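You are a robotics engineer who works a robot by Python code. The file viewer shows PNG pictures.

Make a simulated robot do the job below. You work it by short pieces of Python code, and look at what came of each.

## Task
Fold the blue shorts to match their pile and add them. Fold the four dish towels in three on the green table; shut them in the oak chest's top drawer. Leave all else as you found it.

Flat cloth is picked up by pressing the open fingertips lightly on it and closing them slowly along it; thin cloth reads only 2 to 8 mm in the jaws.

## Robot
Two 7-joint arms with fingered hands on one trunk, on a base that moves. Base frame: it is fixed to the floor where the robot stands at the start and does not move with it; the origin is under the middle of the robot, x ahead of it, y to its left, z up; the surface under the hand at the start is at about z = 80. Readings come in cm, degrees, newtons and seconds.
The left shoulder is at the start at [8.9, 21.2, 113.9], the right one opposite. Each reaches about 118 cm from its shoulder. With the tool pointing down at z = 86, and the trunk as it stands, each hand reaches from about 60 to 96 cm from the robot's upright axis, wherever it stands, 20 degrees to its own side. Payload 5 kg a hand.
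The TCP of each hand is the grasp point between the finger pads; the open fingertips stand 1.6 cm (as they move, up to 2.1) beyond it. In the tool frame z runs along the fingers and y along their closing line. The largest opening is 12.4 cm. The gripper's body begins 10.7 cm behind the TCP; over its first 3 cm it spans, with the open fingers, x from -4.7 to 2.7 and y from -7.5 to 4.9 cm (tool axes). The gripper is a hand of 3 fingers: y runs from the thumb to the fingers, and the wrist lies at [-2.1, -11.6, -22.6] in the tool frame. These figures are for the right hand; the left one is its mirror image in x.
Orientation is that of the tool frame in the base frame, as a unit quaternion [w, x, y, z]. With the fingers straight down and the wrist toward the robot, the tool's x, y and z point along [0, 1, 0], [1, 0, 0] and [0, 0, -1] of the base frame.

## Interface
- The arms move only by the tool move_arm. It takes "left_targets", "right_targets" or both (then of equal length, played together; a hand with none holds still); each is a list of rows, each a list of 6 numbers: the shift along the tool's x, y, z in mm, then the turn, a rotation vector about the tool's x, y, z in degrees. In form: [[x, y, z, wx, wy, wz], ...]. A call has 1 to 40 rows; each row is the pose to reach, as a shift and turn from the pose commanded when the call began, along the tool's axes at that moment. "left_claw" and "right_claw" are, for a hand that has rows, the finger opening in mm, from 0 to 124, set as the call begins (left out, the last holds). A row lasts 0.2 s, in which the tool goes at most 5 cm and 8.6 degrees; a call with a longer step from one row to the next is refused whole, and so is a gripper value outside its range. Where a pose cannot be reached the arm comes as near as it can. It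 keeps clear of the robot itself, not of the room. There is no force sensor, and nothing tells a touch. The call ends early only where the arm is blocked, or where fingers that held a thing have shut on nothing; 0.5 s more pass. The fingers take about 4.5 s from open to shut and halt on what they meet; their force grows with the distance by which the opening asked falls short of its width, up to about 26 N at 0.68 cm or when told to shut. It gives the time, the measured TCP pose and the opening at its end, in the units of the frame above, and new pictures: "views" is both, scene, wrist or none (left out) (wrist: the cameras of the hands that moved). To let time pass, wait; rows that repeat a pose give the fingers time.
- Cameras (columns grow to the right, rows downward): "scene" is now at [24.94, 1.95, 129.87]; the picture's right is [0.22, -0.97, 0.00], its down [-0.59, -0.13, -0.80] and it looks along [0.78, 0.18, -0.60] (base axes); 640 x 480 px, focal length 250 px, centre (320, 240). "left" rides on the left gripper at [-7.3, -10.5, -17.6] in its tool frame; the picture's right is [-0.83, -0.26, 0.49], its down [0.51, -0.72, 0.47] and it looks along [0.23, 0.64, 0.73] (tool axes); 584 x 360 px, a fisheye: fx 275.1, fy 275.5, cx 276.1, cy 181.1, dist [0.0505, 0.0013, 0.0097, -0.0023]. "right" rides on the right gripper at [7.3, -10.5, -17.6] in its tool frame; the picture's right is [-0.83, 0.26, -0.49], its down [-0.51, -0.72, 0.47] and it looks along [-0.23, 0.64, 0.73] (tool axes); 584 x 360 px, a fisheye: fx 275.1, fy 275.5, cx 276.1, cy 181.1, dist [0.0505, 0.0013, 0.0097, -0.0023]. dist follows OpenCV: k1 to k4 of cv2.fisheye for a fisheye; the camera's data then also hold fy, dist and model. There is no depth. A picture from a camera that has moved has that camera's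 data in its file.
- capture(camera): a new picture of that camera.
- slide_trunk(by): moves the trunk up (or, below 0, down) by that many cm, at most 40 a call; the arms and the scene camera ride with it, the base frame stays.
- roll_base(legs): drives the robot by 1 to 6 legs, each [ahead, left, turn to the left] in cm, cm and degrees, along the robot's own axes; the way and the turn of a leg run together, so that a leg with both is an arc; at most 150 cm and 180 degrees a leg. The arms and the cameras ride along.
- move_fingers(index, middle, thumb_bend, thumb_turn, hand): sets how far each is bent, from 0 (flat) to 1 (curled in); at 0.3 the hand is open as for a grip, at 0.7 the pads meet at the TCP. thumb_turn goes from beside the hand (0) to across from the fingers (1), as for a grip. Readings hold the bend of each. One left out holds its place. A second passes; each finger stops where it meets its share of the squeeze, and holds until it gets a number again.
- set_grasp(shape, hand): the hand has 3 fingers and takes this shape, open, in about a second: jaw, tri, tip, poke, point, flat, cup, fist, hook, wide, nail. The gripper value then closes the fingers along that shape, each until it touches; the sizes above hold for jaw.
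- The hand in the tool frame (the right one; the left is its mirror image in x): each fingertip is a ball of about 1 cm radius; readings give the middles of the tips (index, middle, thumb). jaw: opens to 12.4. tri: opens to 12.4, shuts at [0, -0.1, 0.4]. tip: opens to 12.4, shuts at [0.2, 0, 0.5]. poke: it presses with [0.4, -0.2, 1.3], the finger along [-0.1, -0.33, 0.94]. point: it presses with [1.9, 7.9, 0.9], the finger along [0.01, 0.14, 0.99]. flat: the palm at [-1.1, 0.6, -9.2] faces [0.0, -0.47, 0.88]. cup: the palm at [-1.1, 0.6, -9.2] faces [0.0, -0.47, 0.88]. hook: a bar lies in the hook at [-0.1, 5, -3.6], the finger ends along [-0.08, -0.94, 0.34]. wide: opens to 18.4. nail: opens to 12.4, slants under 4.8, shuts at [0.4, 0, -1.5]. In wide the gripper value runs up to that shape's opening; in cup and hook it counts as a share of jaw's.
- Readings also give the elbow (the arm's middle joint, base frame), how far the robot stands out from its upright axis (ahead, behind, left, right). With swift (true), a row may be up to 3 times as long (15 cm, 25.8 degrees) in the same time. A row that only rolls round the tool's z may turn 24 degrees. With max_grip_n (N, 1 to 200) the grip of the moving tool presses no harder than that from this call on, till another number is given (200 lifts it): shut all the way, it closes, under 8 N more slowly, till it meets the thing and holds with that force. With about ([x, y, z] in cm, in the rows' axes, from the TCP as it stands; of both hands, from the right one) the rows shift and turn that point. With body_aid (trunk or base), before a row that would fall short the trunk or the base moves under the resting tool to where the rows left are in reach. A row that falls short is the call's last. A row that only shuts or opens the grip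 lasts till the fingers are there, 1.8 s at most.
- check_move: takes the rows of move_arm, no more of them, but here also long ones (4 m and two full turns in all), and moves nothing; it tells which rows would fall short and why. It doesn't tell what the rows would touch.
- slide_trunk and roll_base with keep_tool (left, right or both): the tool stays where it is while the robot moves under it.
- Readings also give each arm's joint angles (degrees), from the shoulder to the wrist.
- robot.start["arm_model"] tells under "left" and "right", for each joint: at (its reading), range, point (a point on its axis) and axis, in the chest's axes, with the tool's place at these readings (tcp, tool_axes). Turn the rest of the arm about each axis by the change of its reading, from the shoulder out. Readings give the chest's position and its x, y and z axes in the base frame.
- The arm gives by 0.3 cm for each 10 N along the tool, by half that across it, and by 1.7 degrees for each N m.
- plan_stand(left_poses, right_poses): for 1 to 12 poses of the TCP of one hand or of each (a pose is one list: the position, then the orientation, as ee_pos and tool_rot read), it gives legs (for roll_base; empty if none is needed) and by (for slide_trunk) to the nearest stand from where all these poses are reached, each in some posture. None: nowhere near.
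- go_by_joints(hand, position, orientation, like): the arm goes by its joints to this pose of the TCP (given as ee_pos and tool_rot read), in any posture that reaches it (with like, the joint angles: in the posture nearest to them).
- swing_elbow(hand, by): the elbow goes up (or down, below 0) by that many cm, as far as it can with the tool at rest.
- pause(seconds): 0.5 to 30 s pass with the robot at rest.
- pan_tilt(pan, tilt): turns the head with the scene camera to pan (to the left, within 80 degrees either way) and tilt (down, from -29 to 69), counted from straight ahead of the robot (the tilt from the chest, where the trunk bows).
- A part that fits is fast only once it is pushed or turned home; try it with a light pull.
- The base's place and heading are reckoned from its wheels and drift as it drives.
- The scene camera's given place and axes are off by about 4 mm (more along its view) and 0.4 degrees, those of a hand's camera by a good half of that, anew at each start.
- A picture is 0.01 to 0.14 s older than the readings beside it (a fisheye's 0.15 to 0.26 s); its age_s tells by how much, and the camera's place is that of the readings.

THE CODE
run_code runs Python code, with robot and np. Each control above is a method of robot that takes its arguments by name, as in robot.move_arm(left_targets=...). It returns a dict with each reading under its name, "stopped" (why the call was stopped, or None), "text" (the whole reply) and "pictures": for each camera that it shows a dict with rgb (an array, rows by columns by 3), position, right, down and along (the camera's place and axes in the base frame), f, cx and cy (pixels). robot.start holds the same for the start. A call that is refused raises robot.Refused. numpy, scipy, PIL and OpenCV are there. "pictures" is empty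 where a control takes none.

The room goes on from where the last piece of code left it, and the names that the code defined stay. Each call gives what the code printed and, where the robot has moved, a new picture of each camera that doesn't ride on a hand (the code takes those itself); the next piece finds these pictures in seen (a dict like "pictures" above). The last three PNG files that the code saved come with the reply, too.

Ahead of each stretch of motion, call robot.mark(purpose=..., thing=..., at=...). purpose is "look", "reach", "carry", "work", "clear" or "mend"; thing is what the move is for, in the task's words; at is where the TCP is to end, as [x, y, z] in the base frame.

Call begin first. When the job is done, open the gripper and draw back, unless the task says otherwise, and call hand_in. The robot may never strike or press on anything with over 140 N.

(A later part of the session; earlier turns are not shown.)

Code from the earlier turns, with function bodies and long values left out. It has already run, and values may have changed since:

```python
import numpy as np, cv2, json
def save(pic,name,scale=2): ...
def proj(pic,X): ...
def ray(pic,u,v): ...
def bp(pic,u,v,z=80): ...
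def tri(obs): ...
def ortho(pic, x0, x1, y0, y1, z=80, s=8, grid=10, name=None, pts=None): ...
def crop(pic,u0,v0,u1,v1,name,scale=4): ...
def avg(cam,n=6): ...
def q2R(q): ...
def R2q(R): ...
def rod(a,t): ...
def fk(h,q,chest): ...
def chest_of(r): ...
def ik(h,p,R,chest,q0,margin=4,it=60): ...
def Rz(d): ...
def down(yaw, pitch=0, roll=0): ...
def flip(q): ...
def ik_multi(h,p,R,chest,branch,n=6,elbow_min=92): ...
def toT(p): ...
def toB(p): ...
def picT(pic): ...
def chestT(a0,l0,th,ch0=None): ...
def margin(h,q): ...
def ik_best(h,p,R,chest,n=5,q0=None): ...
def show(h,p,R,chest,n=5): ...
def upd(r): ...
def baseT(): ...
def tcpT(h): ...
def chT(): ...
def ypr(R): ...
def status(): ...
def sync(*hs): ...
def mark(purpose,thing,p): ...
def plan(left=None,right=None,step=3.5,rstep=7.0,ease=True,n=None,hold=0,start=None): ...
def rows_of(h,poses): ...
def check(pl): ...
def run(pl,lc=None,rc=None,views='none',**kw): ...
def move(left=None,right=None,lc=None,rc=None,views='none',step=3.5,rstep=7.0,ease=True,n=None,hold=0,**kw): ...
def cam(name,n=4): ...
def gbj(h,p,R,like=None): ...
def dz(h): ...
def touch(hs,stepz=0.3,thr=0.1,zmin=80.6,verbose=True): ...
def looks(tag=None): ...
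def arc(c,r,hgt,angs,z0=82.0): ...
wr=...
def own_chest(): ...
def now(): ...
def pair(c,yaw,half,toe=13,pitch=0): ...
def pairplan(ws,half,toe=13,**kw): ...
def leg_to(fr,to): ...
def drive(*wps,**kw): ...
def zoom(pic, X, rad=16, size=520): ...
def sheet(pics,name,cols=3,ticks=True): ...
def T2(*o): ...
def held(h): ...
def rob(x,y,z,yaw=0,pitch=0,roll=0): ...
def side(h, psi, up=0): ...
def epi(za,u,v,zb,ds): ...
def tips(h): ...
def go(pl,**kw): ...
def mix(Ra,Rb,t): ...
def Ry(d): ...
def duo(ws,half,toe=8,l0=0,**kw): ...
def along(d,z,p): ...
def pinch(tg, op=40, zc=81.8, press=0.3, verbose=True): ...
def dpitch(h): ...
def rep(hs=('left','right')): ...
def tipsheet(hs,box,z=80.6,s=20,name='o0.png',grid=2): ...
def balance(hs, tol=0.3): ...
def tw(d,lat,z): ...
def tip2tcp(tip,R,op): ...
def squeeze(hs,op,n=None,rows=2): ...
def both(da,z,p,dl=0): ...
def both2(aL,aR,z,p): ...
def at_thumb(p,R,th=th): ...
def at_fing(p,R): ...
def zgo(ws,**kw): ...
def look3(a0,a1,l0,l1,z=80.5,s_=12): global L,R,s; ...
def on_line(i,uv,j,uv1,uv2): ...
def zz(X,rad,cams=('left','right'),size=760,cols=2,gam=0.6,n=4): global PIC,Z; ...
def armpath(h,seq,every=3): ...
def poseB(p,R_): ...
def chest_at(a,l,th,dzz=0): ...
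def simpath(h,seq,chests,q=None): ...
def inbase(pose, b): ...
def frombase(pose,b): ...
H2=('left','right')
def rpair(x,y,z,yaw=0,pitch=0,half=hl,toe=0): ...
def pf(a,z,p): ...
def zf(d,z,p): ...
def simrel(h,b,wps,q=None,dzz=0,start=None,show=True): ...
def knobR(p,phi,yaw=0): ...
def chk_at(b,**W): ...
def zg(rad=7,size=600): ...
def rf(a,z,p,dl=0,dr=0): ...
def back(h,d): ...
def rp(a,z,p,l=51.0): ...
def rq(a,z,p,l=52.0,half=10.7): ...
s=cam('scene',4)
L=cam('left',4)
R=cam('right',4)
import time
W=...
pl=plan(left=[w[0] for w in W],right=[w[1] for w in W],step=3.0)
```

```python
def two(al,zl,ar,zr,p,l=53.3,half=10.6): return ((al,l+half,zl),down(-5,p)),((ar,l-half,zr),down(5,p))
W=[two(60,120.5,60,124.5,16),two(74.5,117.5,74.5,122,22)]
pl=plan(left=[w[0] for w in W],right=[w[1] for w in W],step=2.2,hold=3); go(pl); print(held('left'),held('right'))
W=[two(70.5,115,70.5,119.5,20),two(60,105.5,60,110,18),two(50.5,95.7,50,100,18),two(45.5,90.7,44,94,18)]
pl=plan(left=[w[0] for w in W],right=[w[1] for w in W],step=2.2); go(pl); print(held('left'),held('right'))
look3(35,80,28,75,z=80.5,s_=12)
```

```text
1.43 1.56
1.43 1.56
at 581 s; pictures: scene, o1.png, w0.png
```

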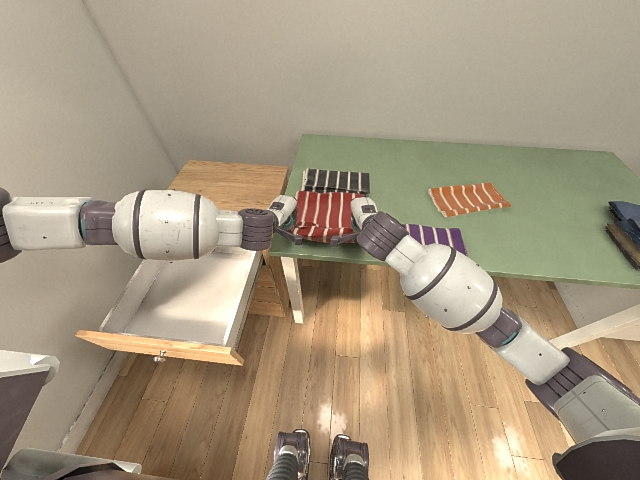

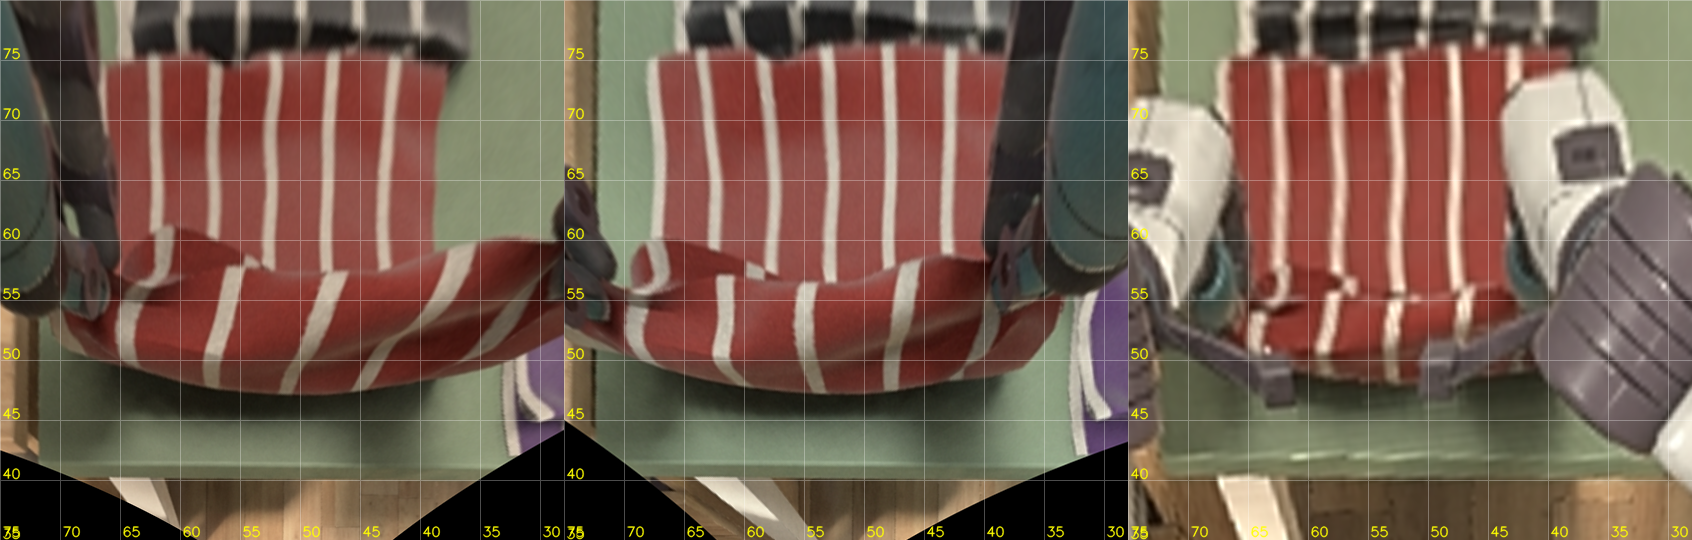

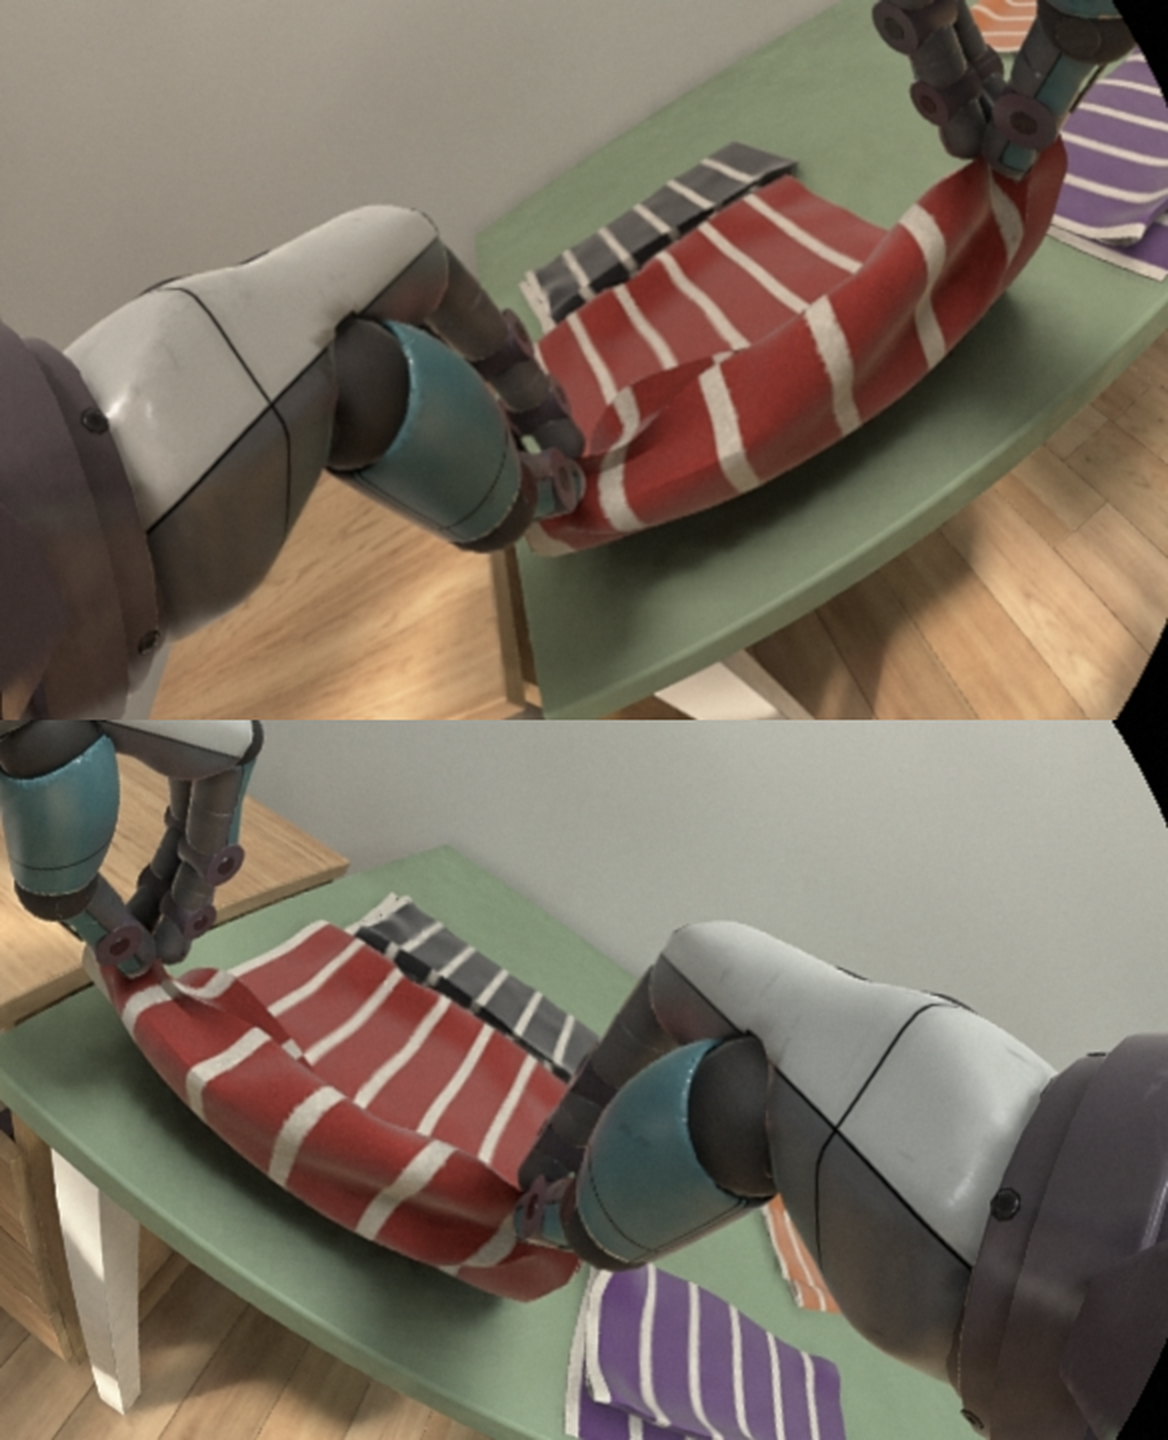

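```python
W=[two(40,85.5,38.5,87.5,18),two(36,81,34.5,81,18),two(34.8,77.5,33.2,76,18)]
pl=plan(left=[w[0] for w in W],right=[w[1] for w in W],step=2.0); go(pl); print(held('left'),held('right')); status()
look3(30,80,28,75,z=80.5,s_=12)
```

```text
1.43 1.56
t 584.5 base [-18.5, 48.1, -0.1] chest [-19.6, 48.1, 137.5] bow 8.8 travel [-55.5, 0.8] stopped None
   left [34.82, 63.9, 77.54] [-5.0, 17.8, -0.1] w 0.21 q [63, 52, -107, 117, -17, -63, 105] elbow [8, 105, 118]
  right [33.24, 42.66, 76.02] [5.0, 17.9, -0.3] w 0.0 q [18, 34, -55, 114, -22, -61, 66] elbow [-9, 3, 97]
at 585 s; pictures: scene, o1.png, w0.png
```

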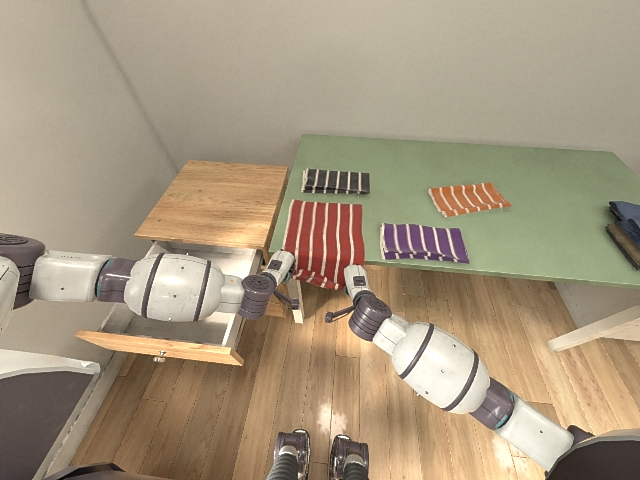

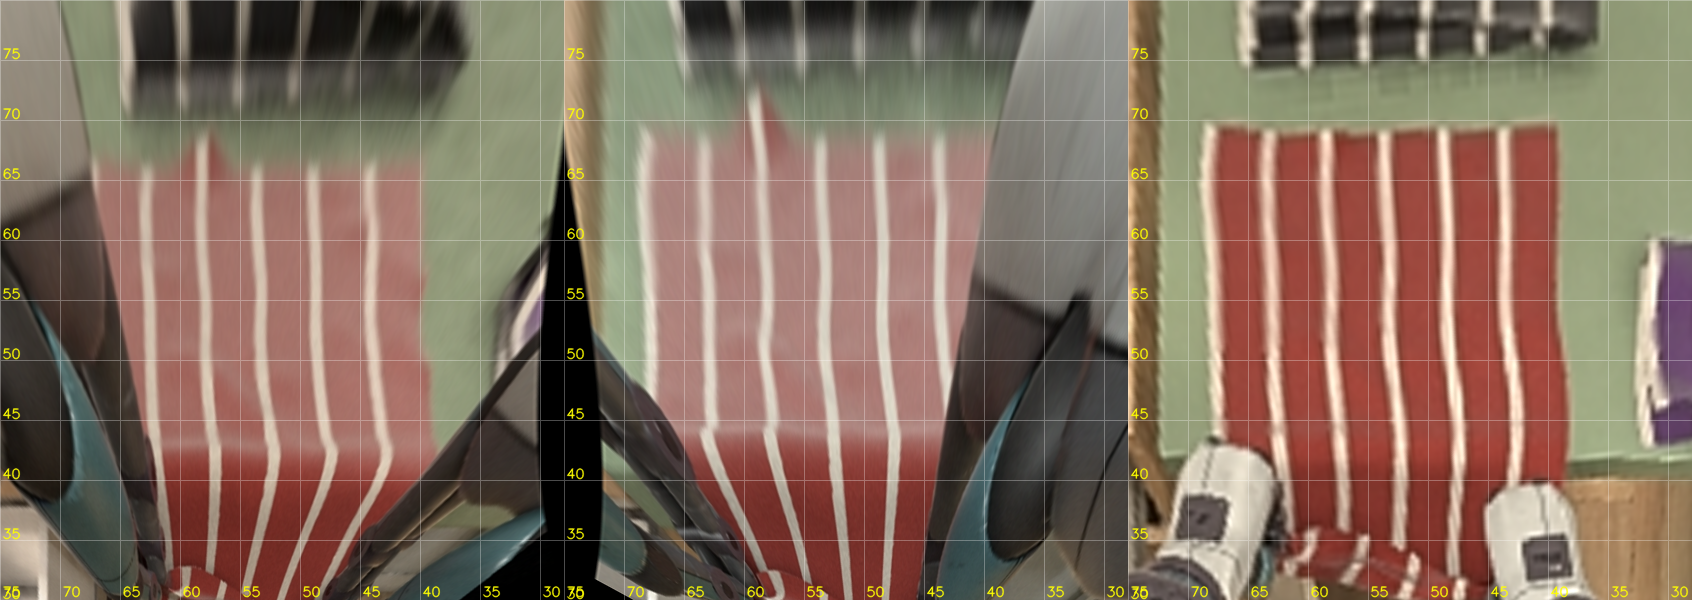

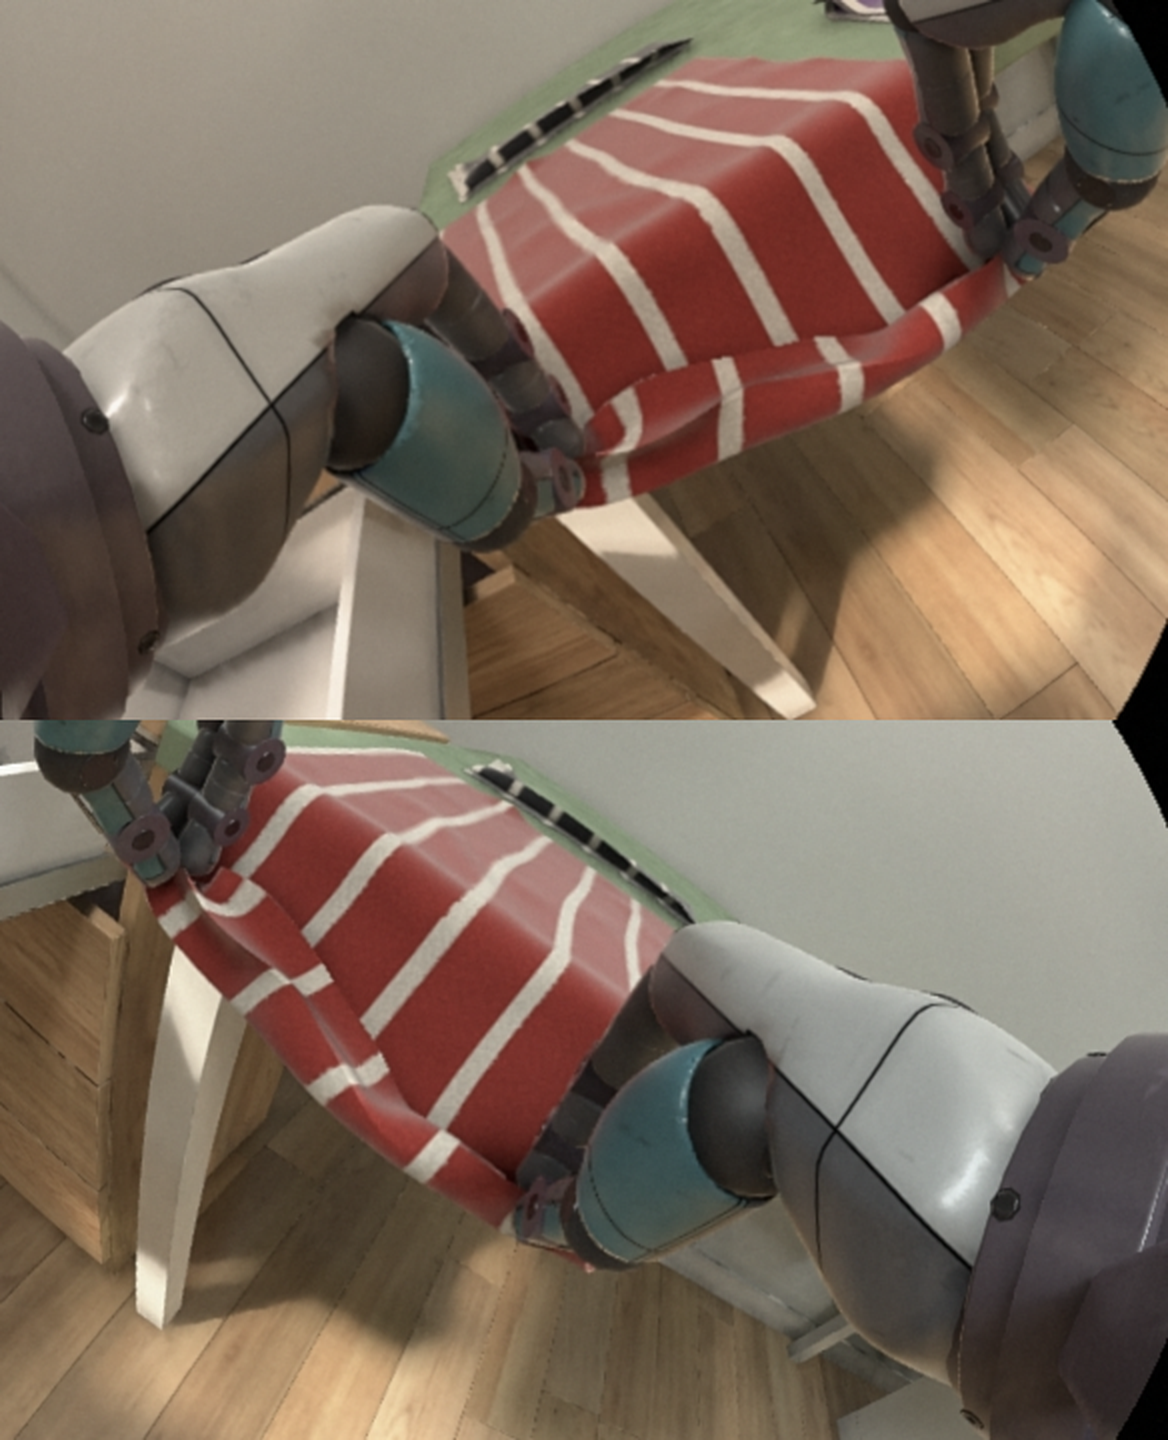

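```python
W=[two(36,83,35.5,83,14),two(41,86.2,41,86.4,8),two(44,84.2,44.3,84.4,2)]
pl=plan(left=[w[0] for w in W],right=[w[1] for w in W],step=2.2); go(pl)
squeeze(H2,40,rows=2); sync()
W=[((47,64.5,88.5),down(0,0)),((53.3,65.3,87),down(0,0))],[((47,42.3,88.5),down(0,0)),((53.3,42.0,87),down(0,0))]
go(plan(left=W[0],right=W[1],step=2.4)); status()
look3(35,80,28,75,z=80.5,s_=12)
```

```text
t 591.4 base [-18.5, 48.1, -0.1] chest [-19.6, 48.1, 137.5] bow 8.8 travel [-55.5, 0.8] stopped None
   left [53.27, 65.33, 87.02] [-0.0, -0.1, -0.1] w 4.05 q [84, 45, -103, 99, 35, -54, 78] elbow [17, 100, 127]
  right [53.24, 42.0, 86.98] [-0.2, -0.2, 0.0] w 4.1 q [44, 24, -47, 96, 15, -78, 47] elbow [10, 10, 102]
at 591 s; pictures: scene, o1.png, w0.png
```

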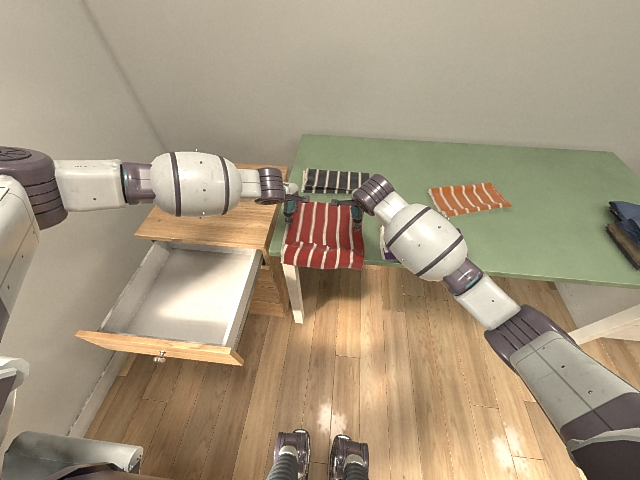

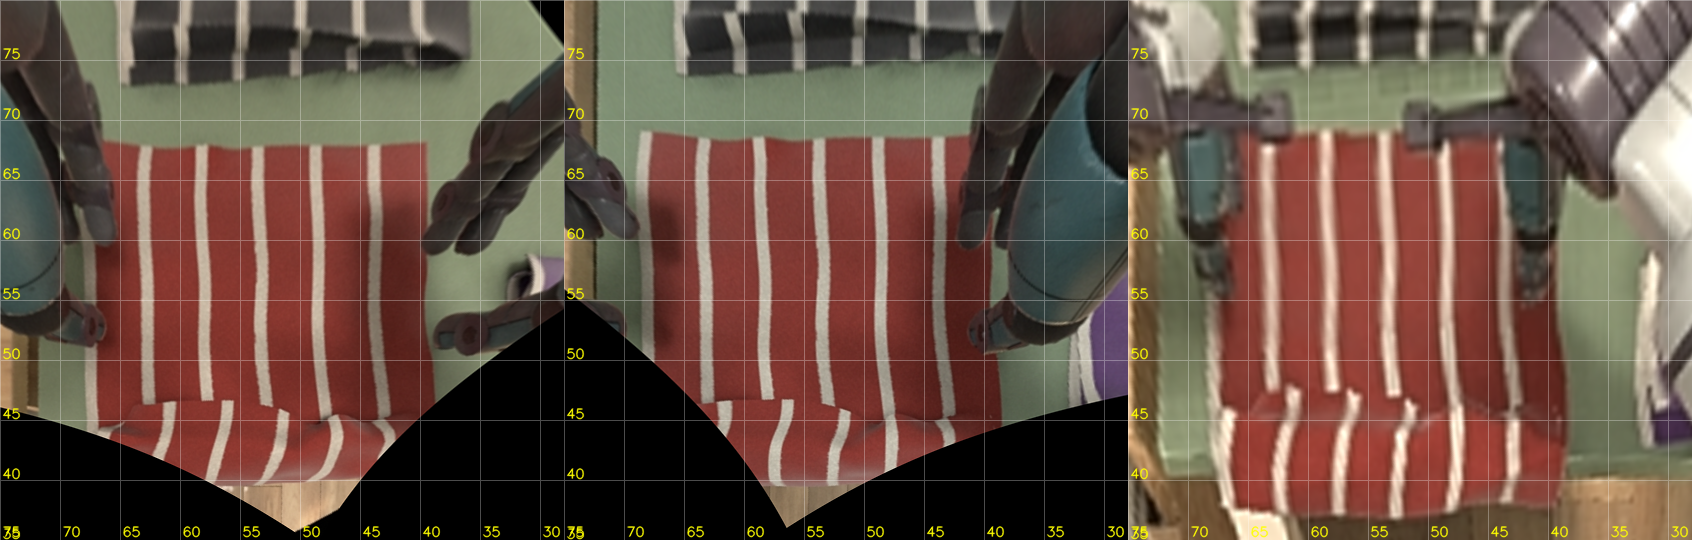

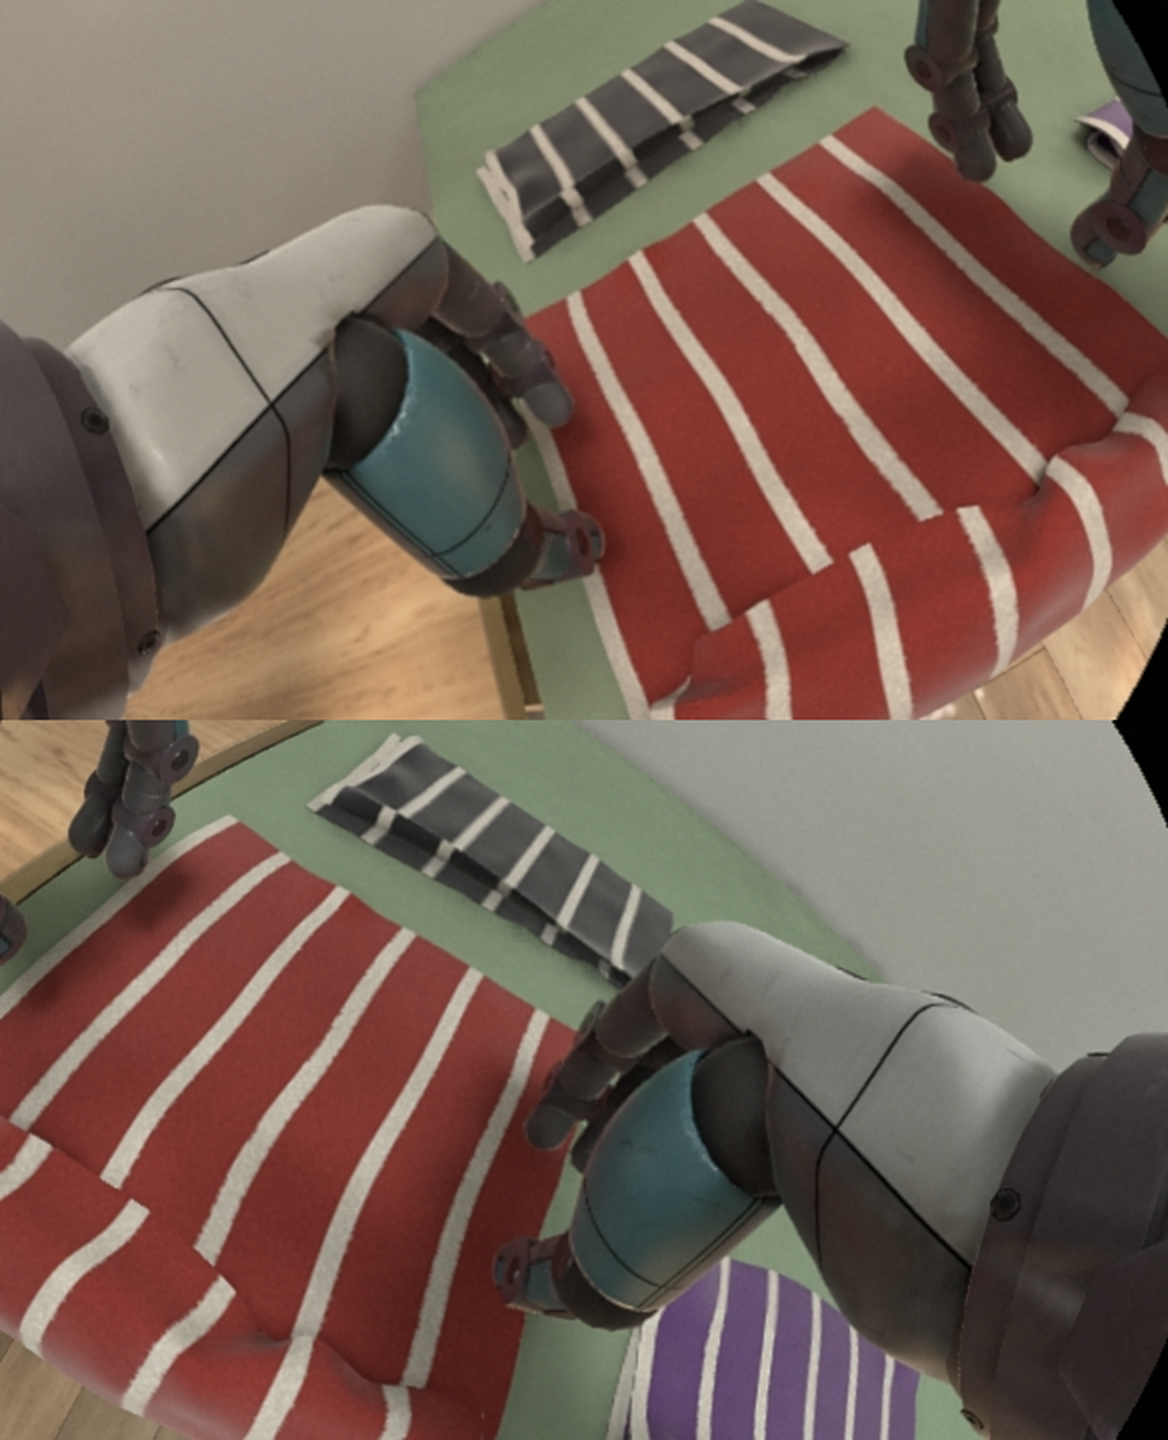

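```python
go(plan(left=[((53.5,65.1,81.25),down(0,0))],right=[((53.9,42.1,81.5),down(0,0))],step=1.8)); rep()
squeeze(H2,20,6); rep(); zg()
```

```text
dev left [-0.01 -0.04  0.29]
  dev right [-0.02  0.03  0.41]
    left z 81.54 dz 0.29 dpitch 0.39 w 4.08 tips y,z [(2.94, 0.53), (2.95, 0.39), (-3.14, 0.31)]
    right z 81.91 dz 0.41 dpitch 0.52 w 4.15 tips y,z [(2.99, 0.5), (3.01, 0.53), (-3.12, 0.31)]
  dev right [0.03 0.06 0.32]
    left z 81.47 dz 0.22 dpitch 0.09 w 2.04 tips y,z [(1.6, 0.33), (1.67, 0.42), (-1.56, 0.22)]
    right z 81.82 dz 0.32 dpitch 0.27 w 1.90 tips y,z [(1.43, 0.37), (1.57, 0.43), (-1.69, 0.2)]
at 595 s; pictures: scene, z.png
```

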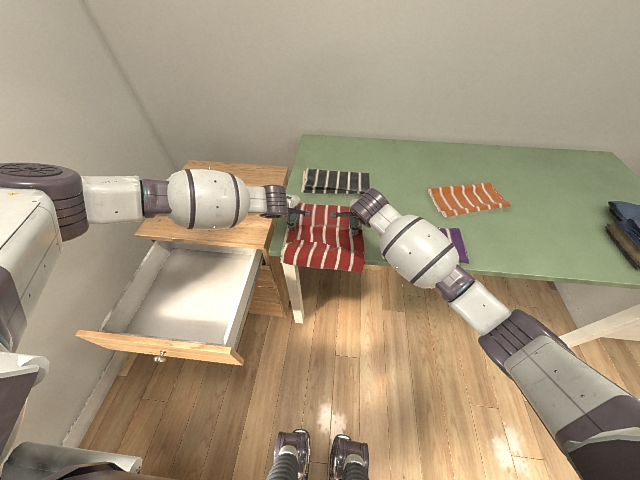

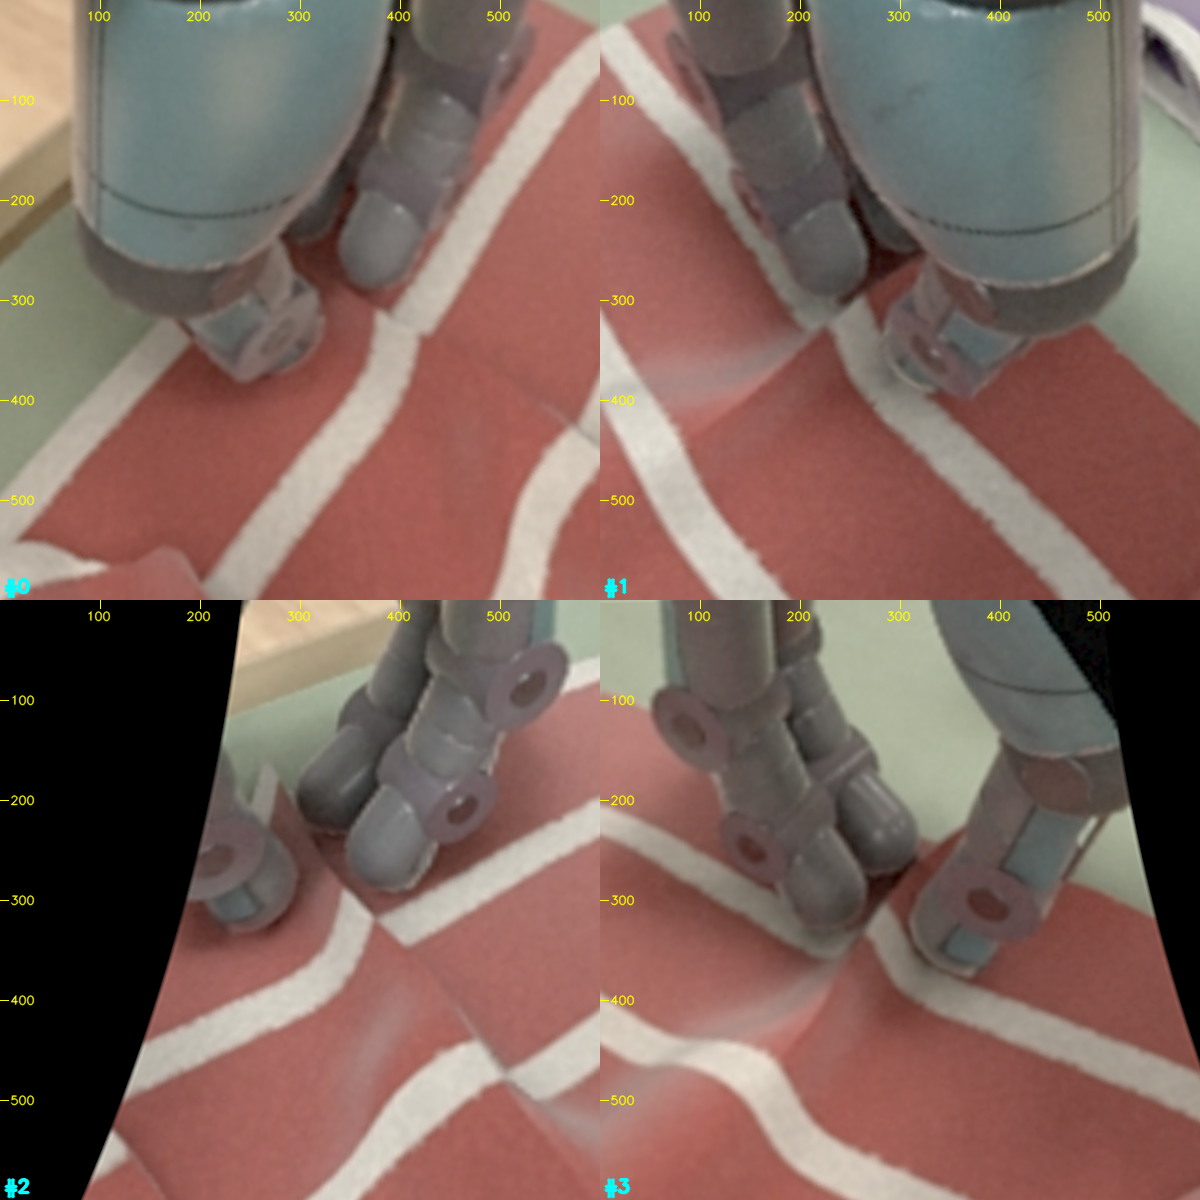

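```python
squeeze(H2,0,200); print(held('left'),held('right'))
def pf(a,z,p): return pair((a,53.6,z),0,11.6,0,p)
W=[pf(52.5,88,1),pf(49,100,5),pf(47,114.5,8)]
go(plan(left=[w[0] for w in W],right=[w[1] for w in W],step=3.0,hold=2)); print(held('left'),held('right'))
s=cam('scene',4); L=cam('left',4); R=cam('right',4); wr(L,R,'w0.png'); save(zoom(s,(46,54,98),26,size=900),'s0.png',1)
```

```text
dev right [-0.03  0.1   0.28]
2.01 2.0
1.78 1.44
at 601 s; pictures: scene, w0.png, s0.png
```

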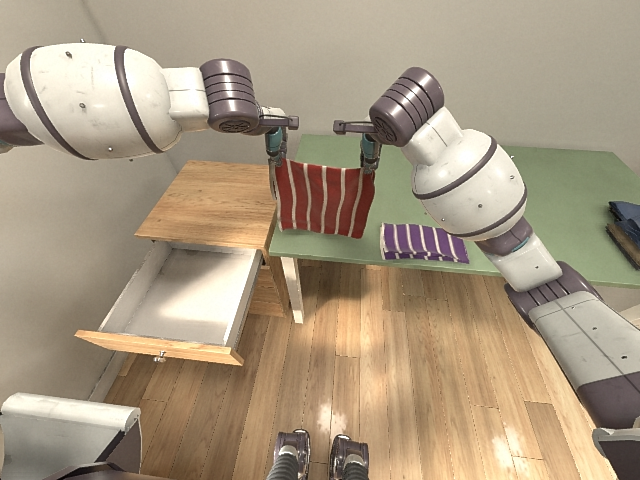

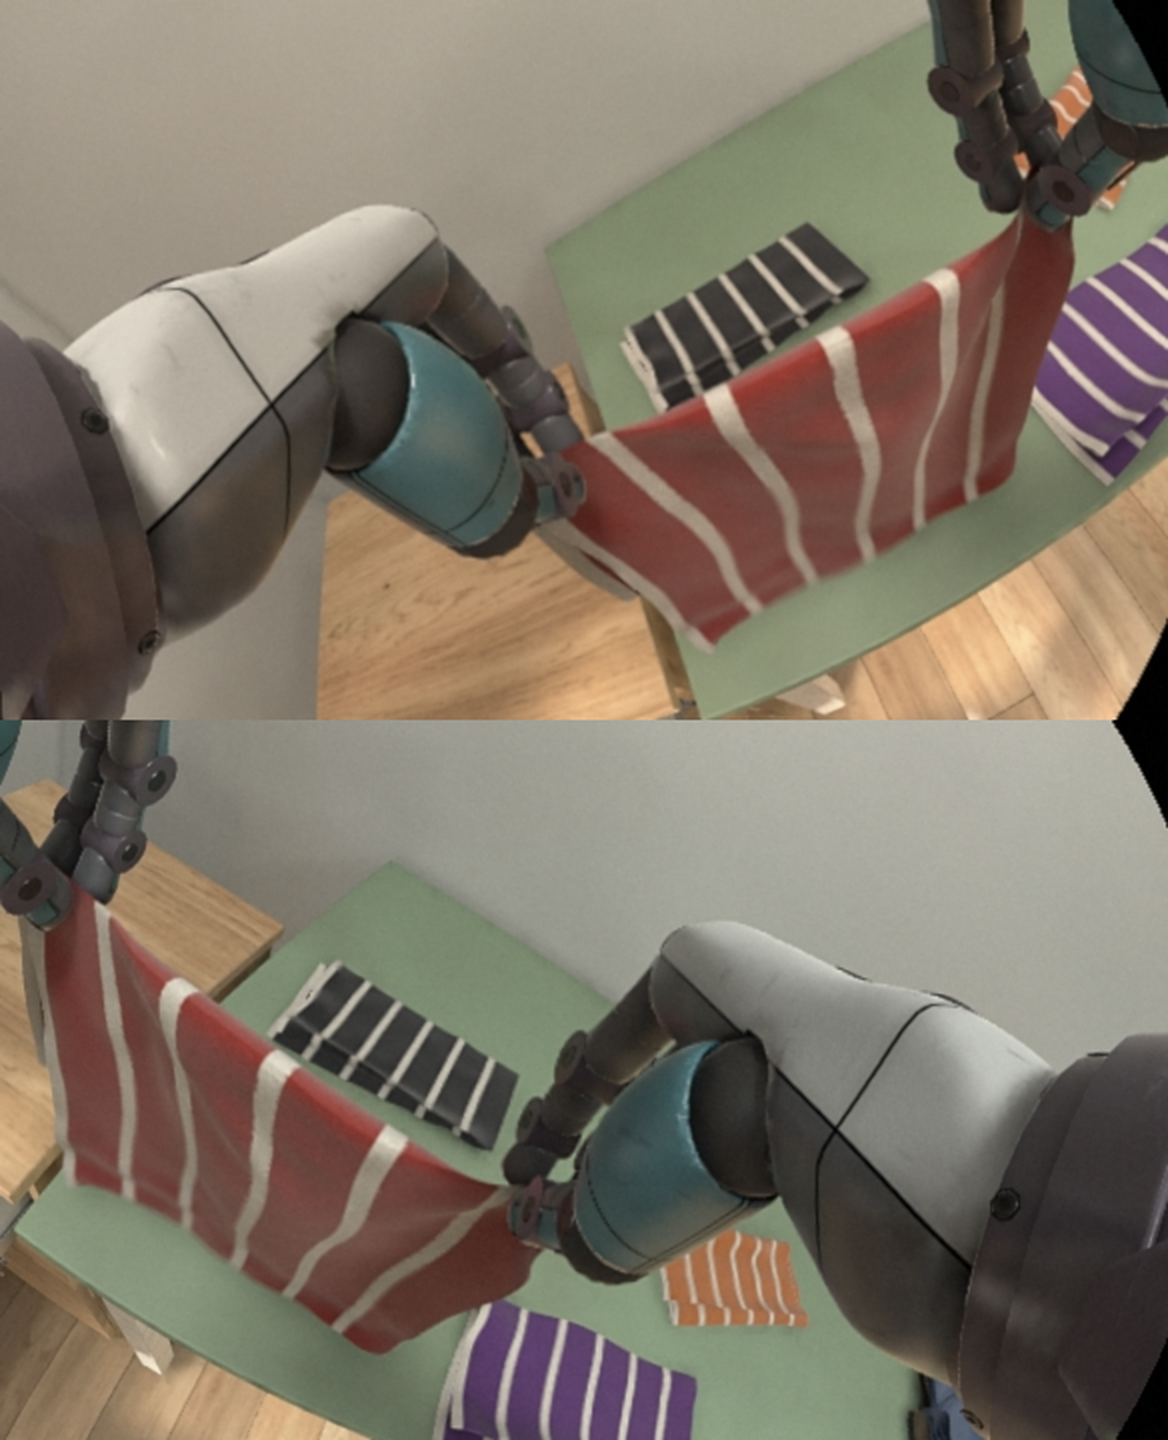

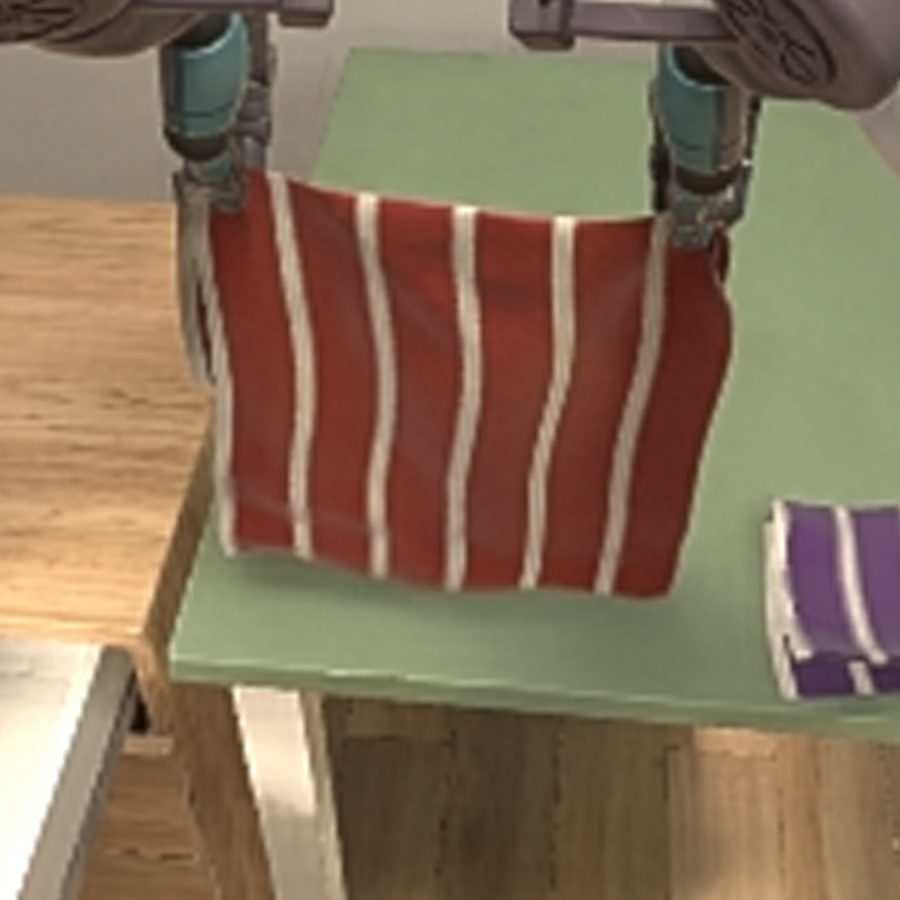

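```python
time.sleep(1.0)
zz([np.array([46,54,89.])]*3,19,cams=('left','right','scene'),size=640,cols=3,gam=0.7,n=4); print(held('left'),held('right'))
```

```text
1.78 1.44
at 603 s; pictures: z.png
```

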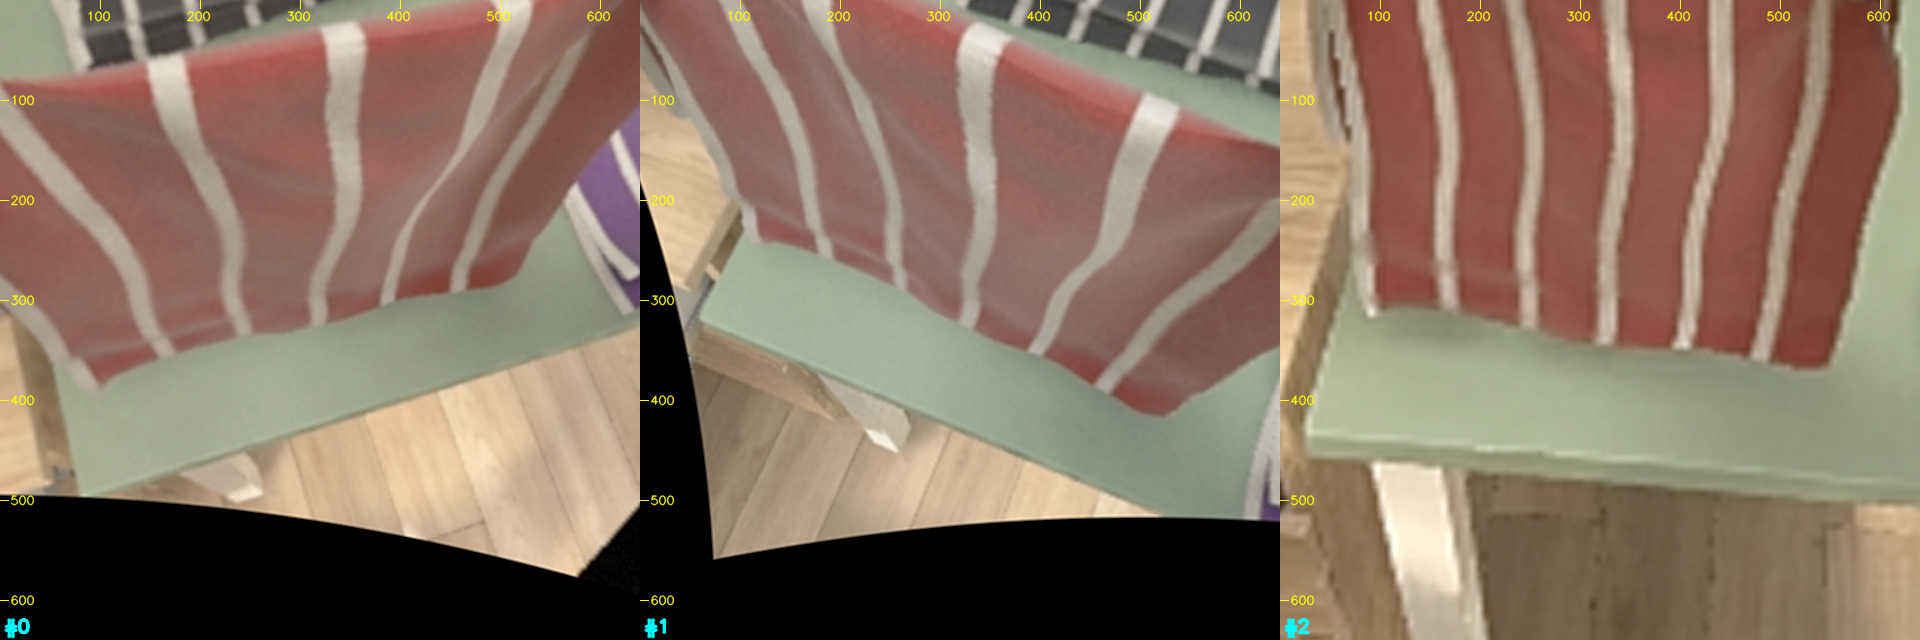

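```python
for a,b,c in [((97,390),(116,241),(92,315)),((168,357),(186,258),(169,310)),((243,334),(259,288),(250,327)),((319,324),(328,327),(326,344)),((388,302),(396,352),(402,348)),((458,291),(465,390),(481,359)),((512,280),(525,416),(547,367))]:
    T2((0,*a),(1,*b),(2,*c))
```

```text
[46.4 68.  87.5] [[-1.9, 0.9], [1.9, 1.5], [-0.2, -1.1]]
[46.9 63.4 87.8] [[-0.7, 0.6], [1.3, 0.7], [-0.6, -0.7]]
[47.3 58.6 86.3] [[0.6, 0.8], [2.2, 0.2], [-2.4, -0.7]]
[46.7 53.8 85.9] [[1.4, -0.7], [-0.4, -0.5], [-1.0, 0.6]]
[46.7 49.1 86. ] [[1.0, -1.0], [0.1, 0.2], [-1.4, 0.5]]
[46.  44.4 86.2] [[3.7, -2.8], [-0.9, -0.9], [-3.4, 2.2]]
[45.9 40.5 85.9] [[5.6, -5.8], [-2.3, -0.3], [-5.2, 3.8]]
at 603 s; pictures: none, as the robot has not moved
```

```python
mark('mend','red dish towel',(47.5,53.6,83.4))
def pf(a,z,p,k=0): 
    a_,b_=pair((a,53.4,z),0,11.6,0,p); return (a_[0]-[0,0,k],a_[1]),(b_[0]+[0,0,0],b_[1])
W=[pf(45.0,111,7,0.8),pf(45.0,108.8,6,1.0),pf(49.5,106.8,5,1.0),pf(54.2,103,5,0.8),pf(58.8,99.2,5,0.5),pf(63.6,95.4,7,0.2)]
go(plan(left=[w[0] for w in W],right=[w[1] for w in W],step=2.0,rstep=5)); print(held('left'),held('right'))
look3(38,80,30,76,z=80.4,s_=12)
```

```text
1.78 1.44
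at 607 s; pictures: scene, o1.png, w0.png
```

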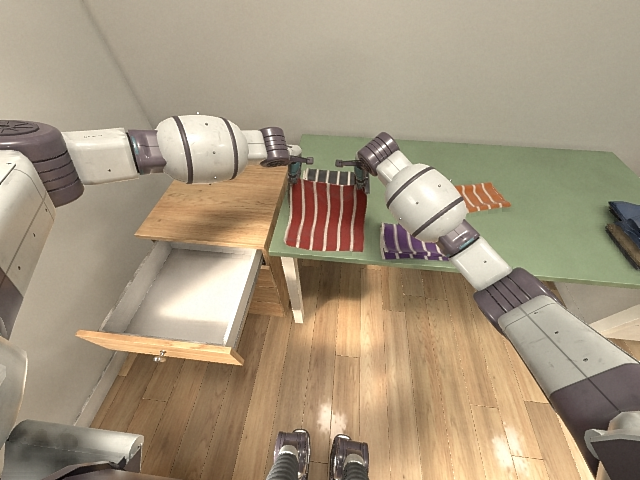

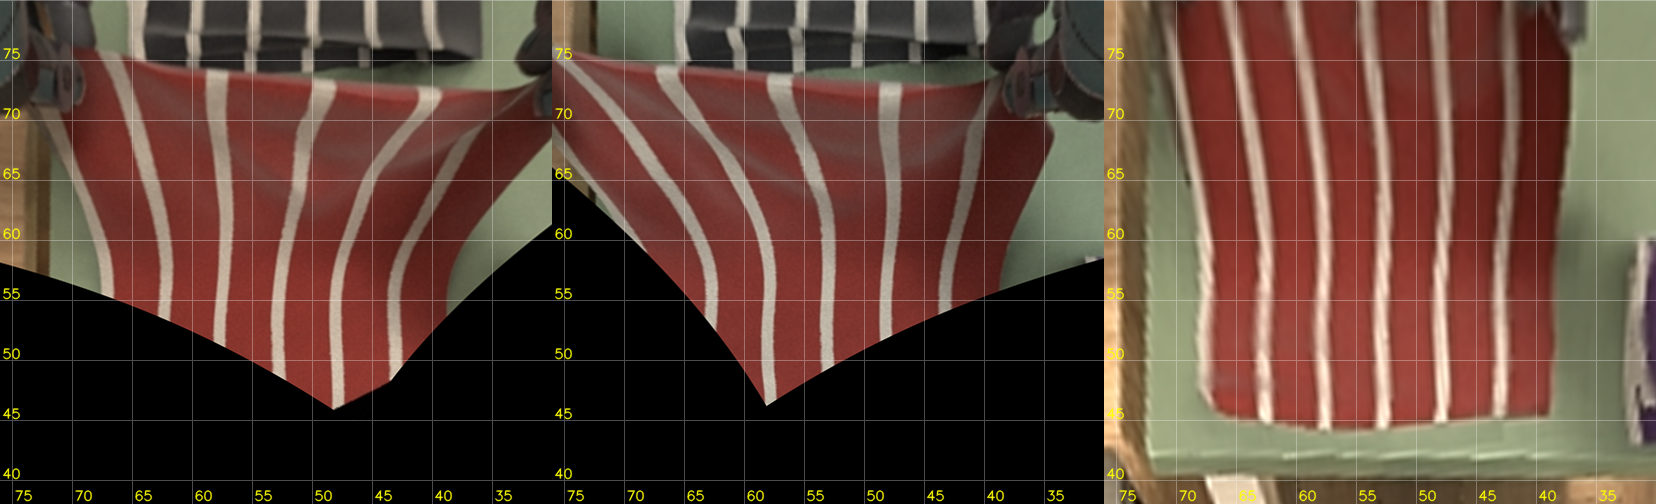

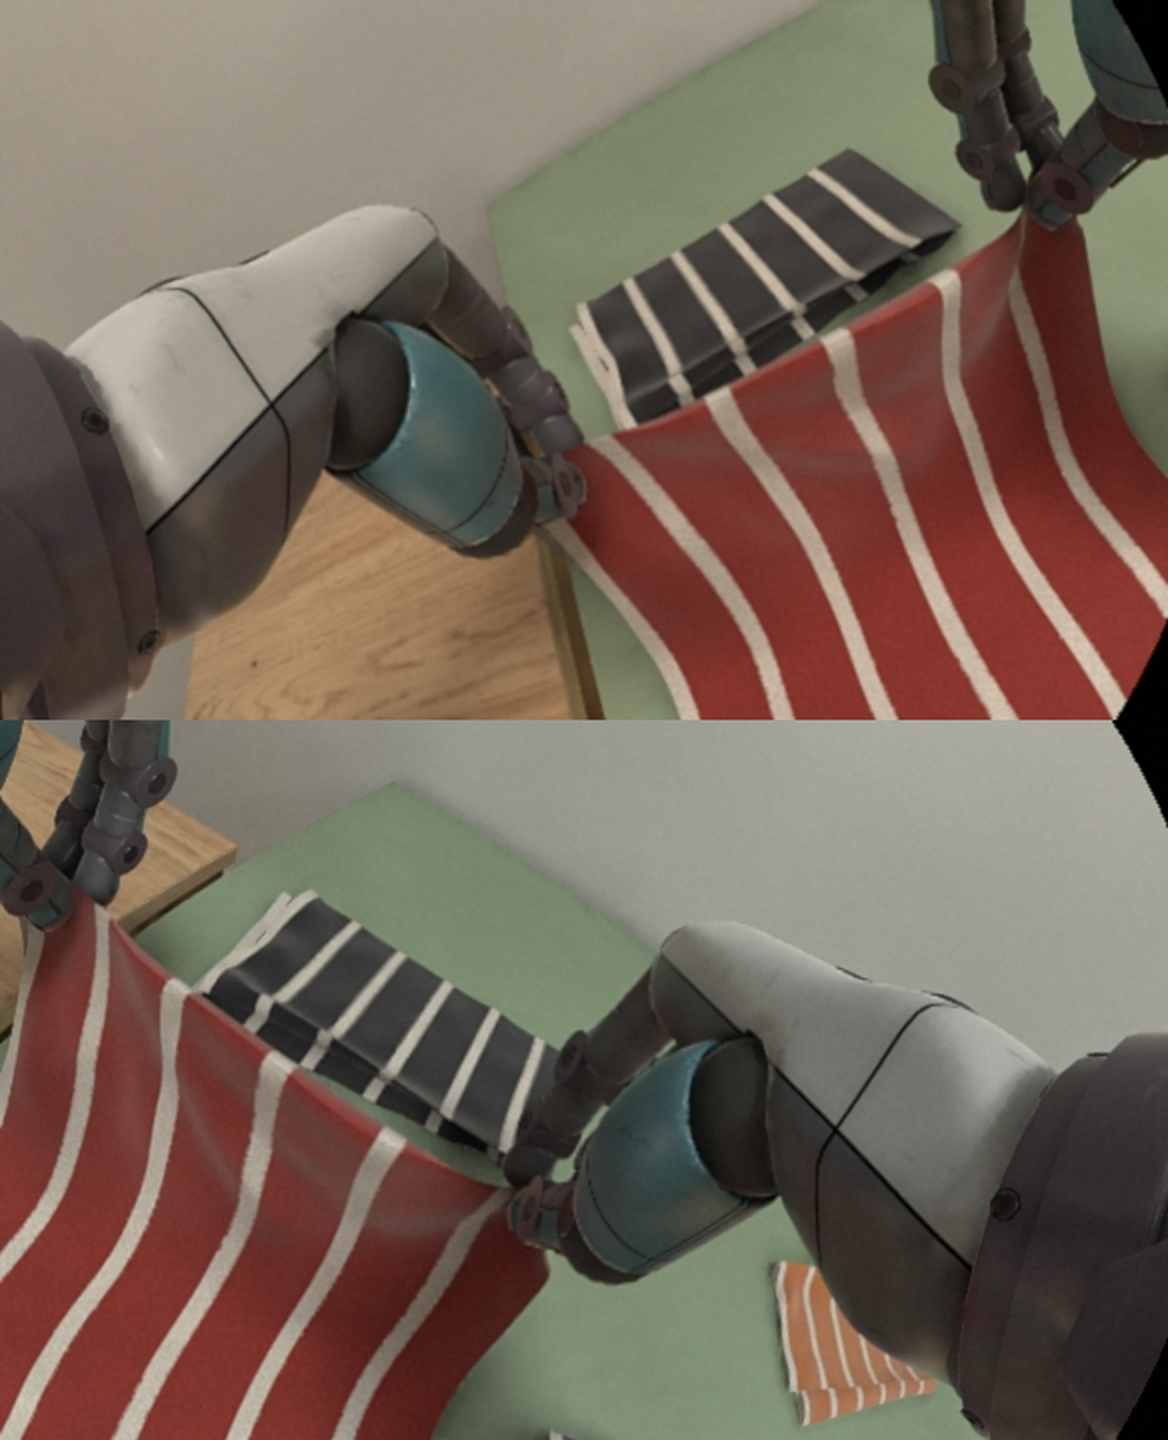

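```python
def zf(d,z,p): return (np.array([44.2+d,65.0,z-0.1]),down(0,p)),(np.array([44.4+d,41.8,z+0.4]),down(0,p))
zgo([(14.8,94.9,9),(10.6,91.1,18),(6.6,87.3,28),(3.4,84.9,34),(1.5,83.3,36)],step=1.8,rstep=4); print(held('left'),held('right'))
look3(38,80,30,76,z=81,s_=12)
```

```text
1.9 1.47
at 612 s; pictures: scene, o1.png, w0.png
```

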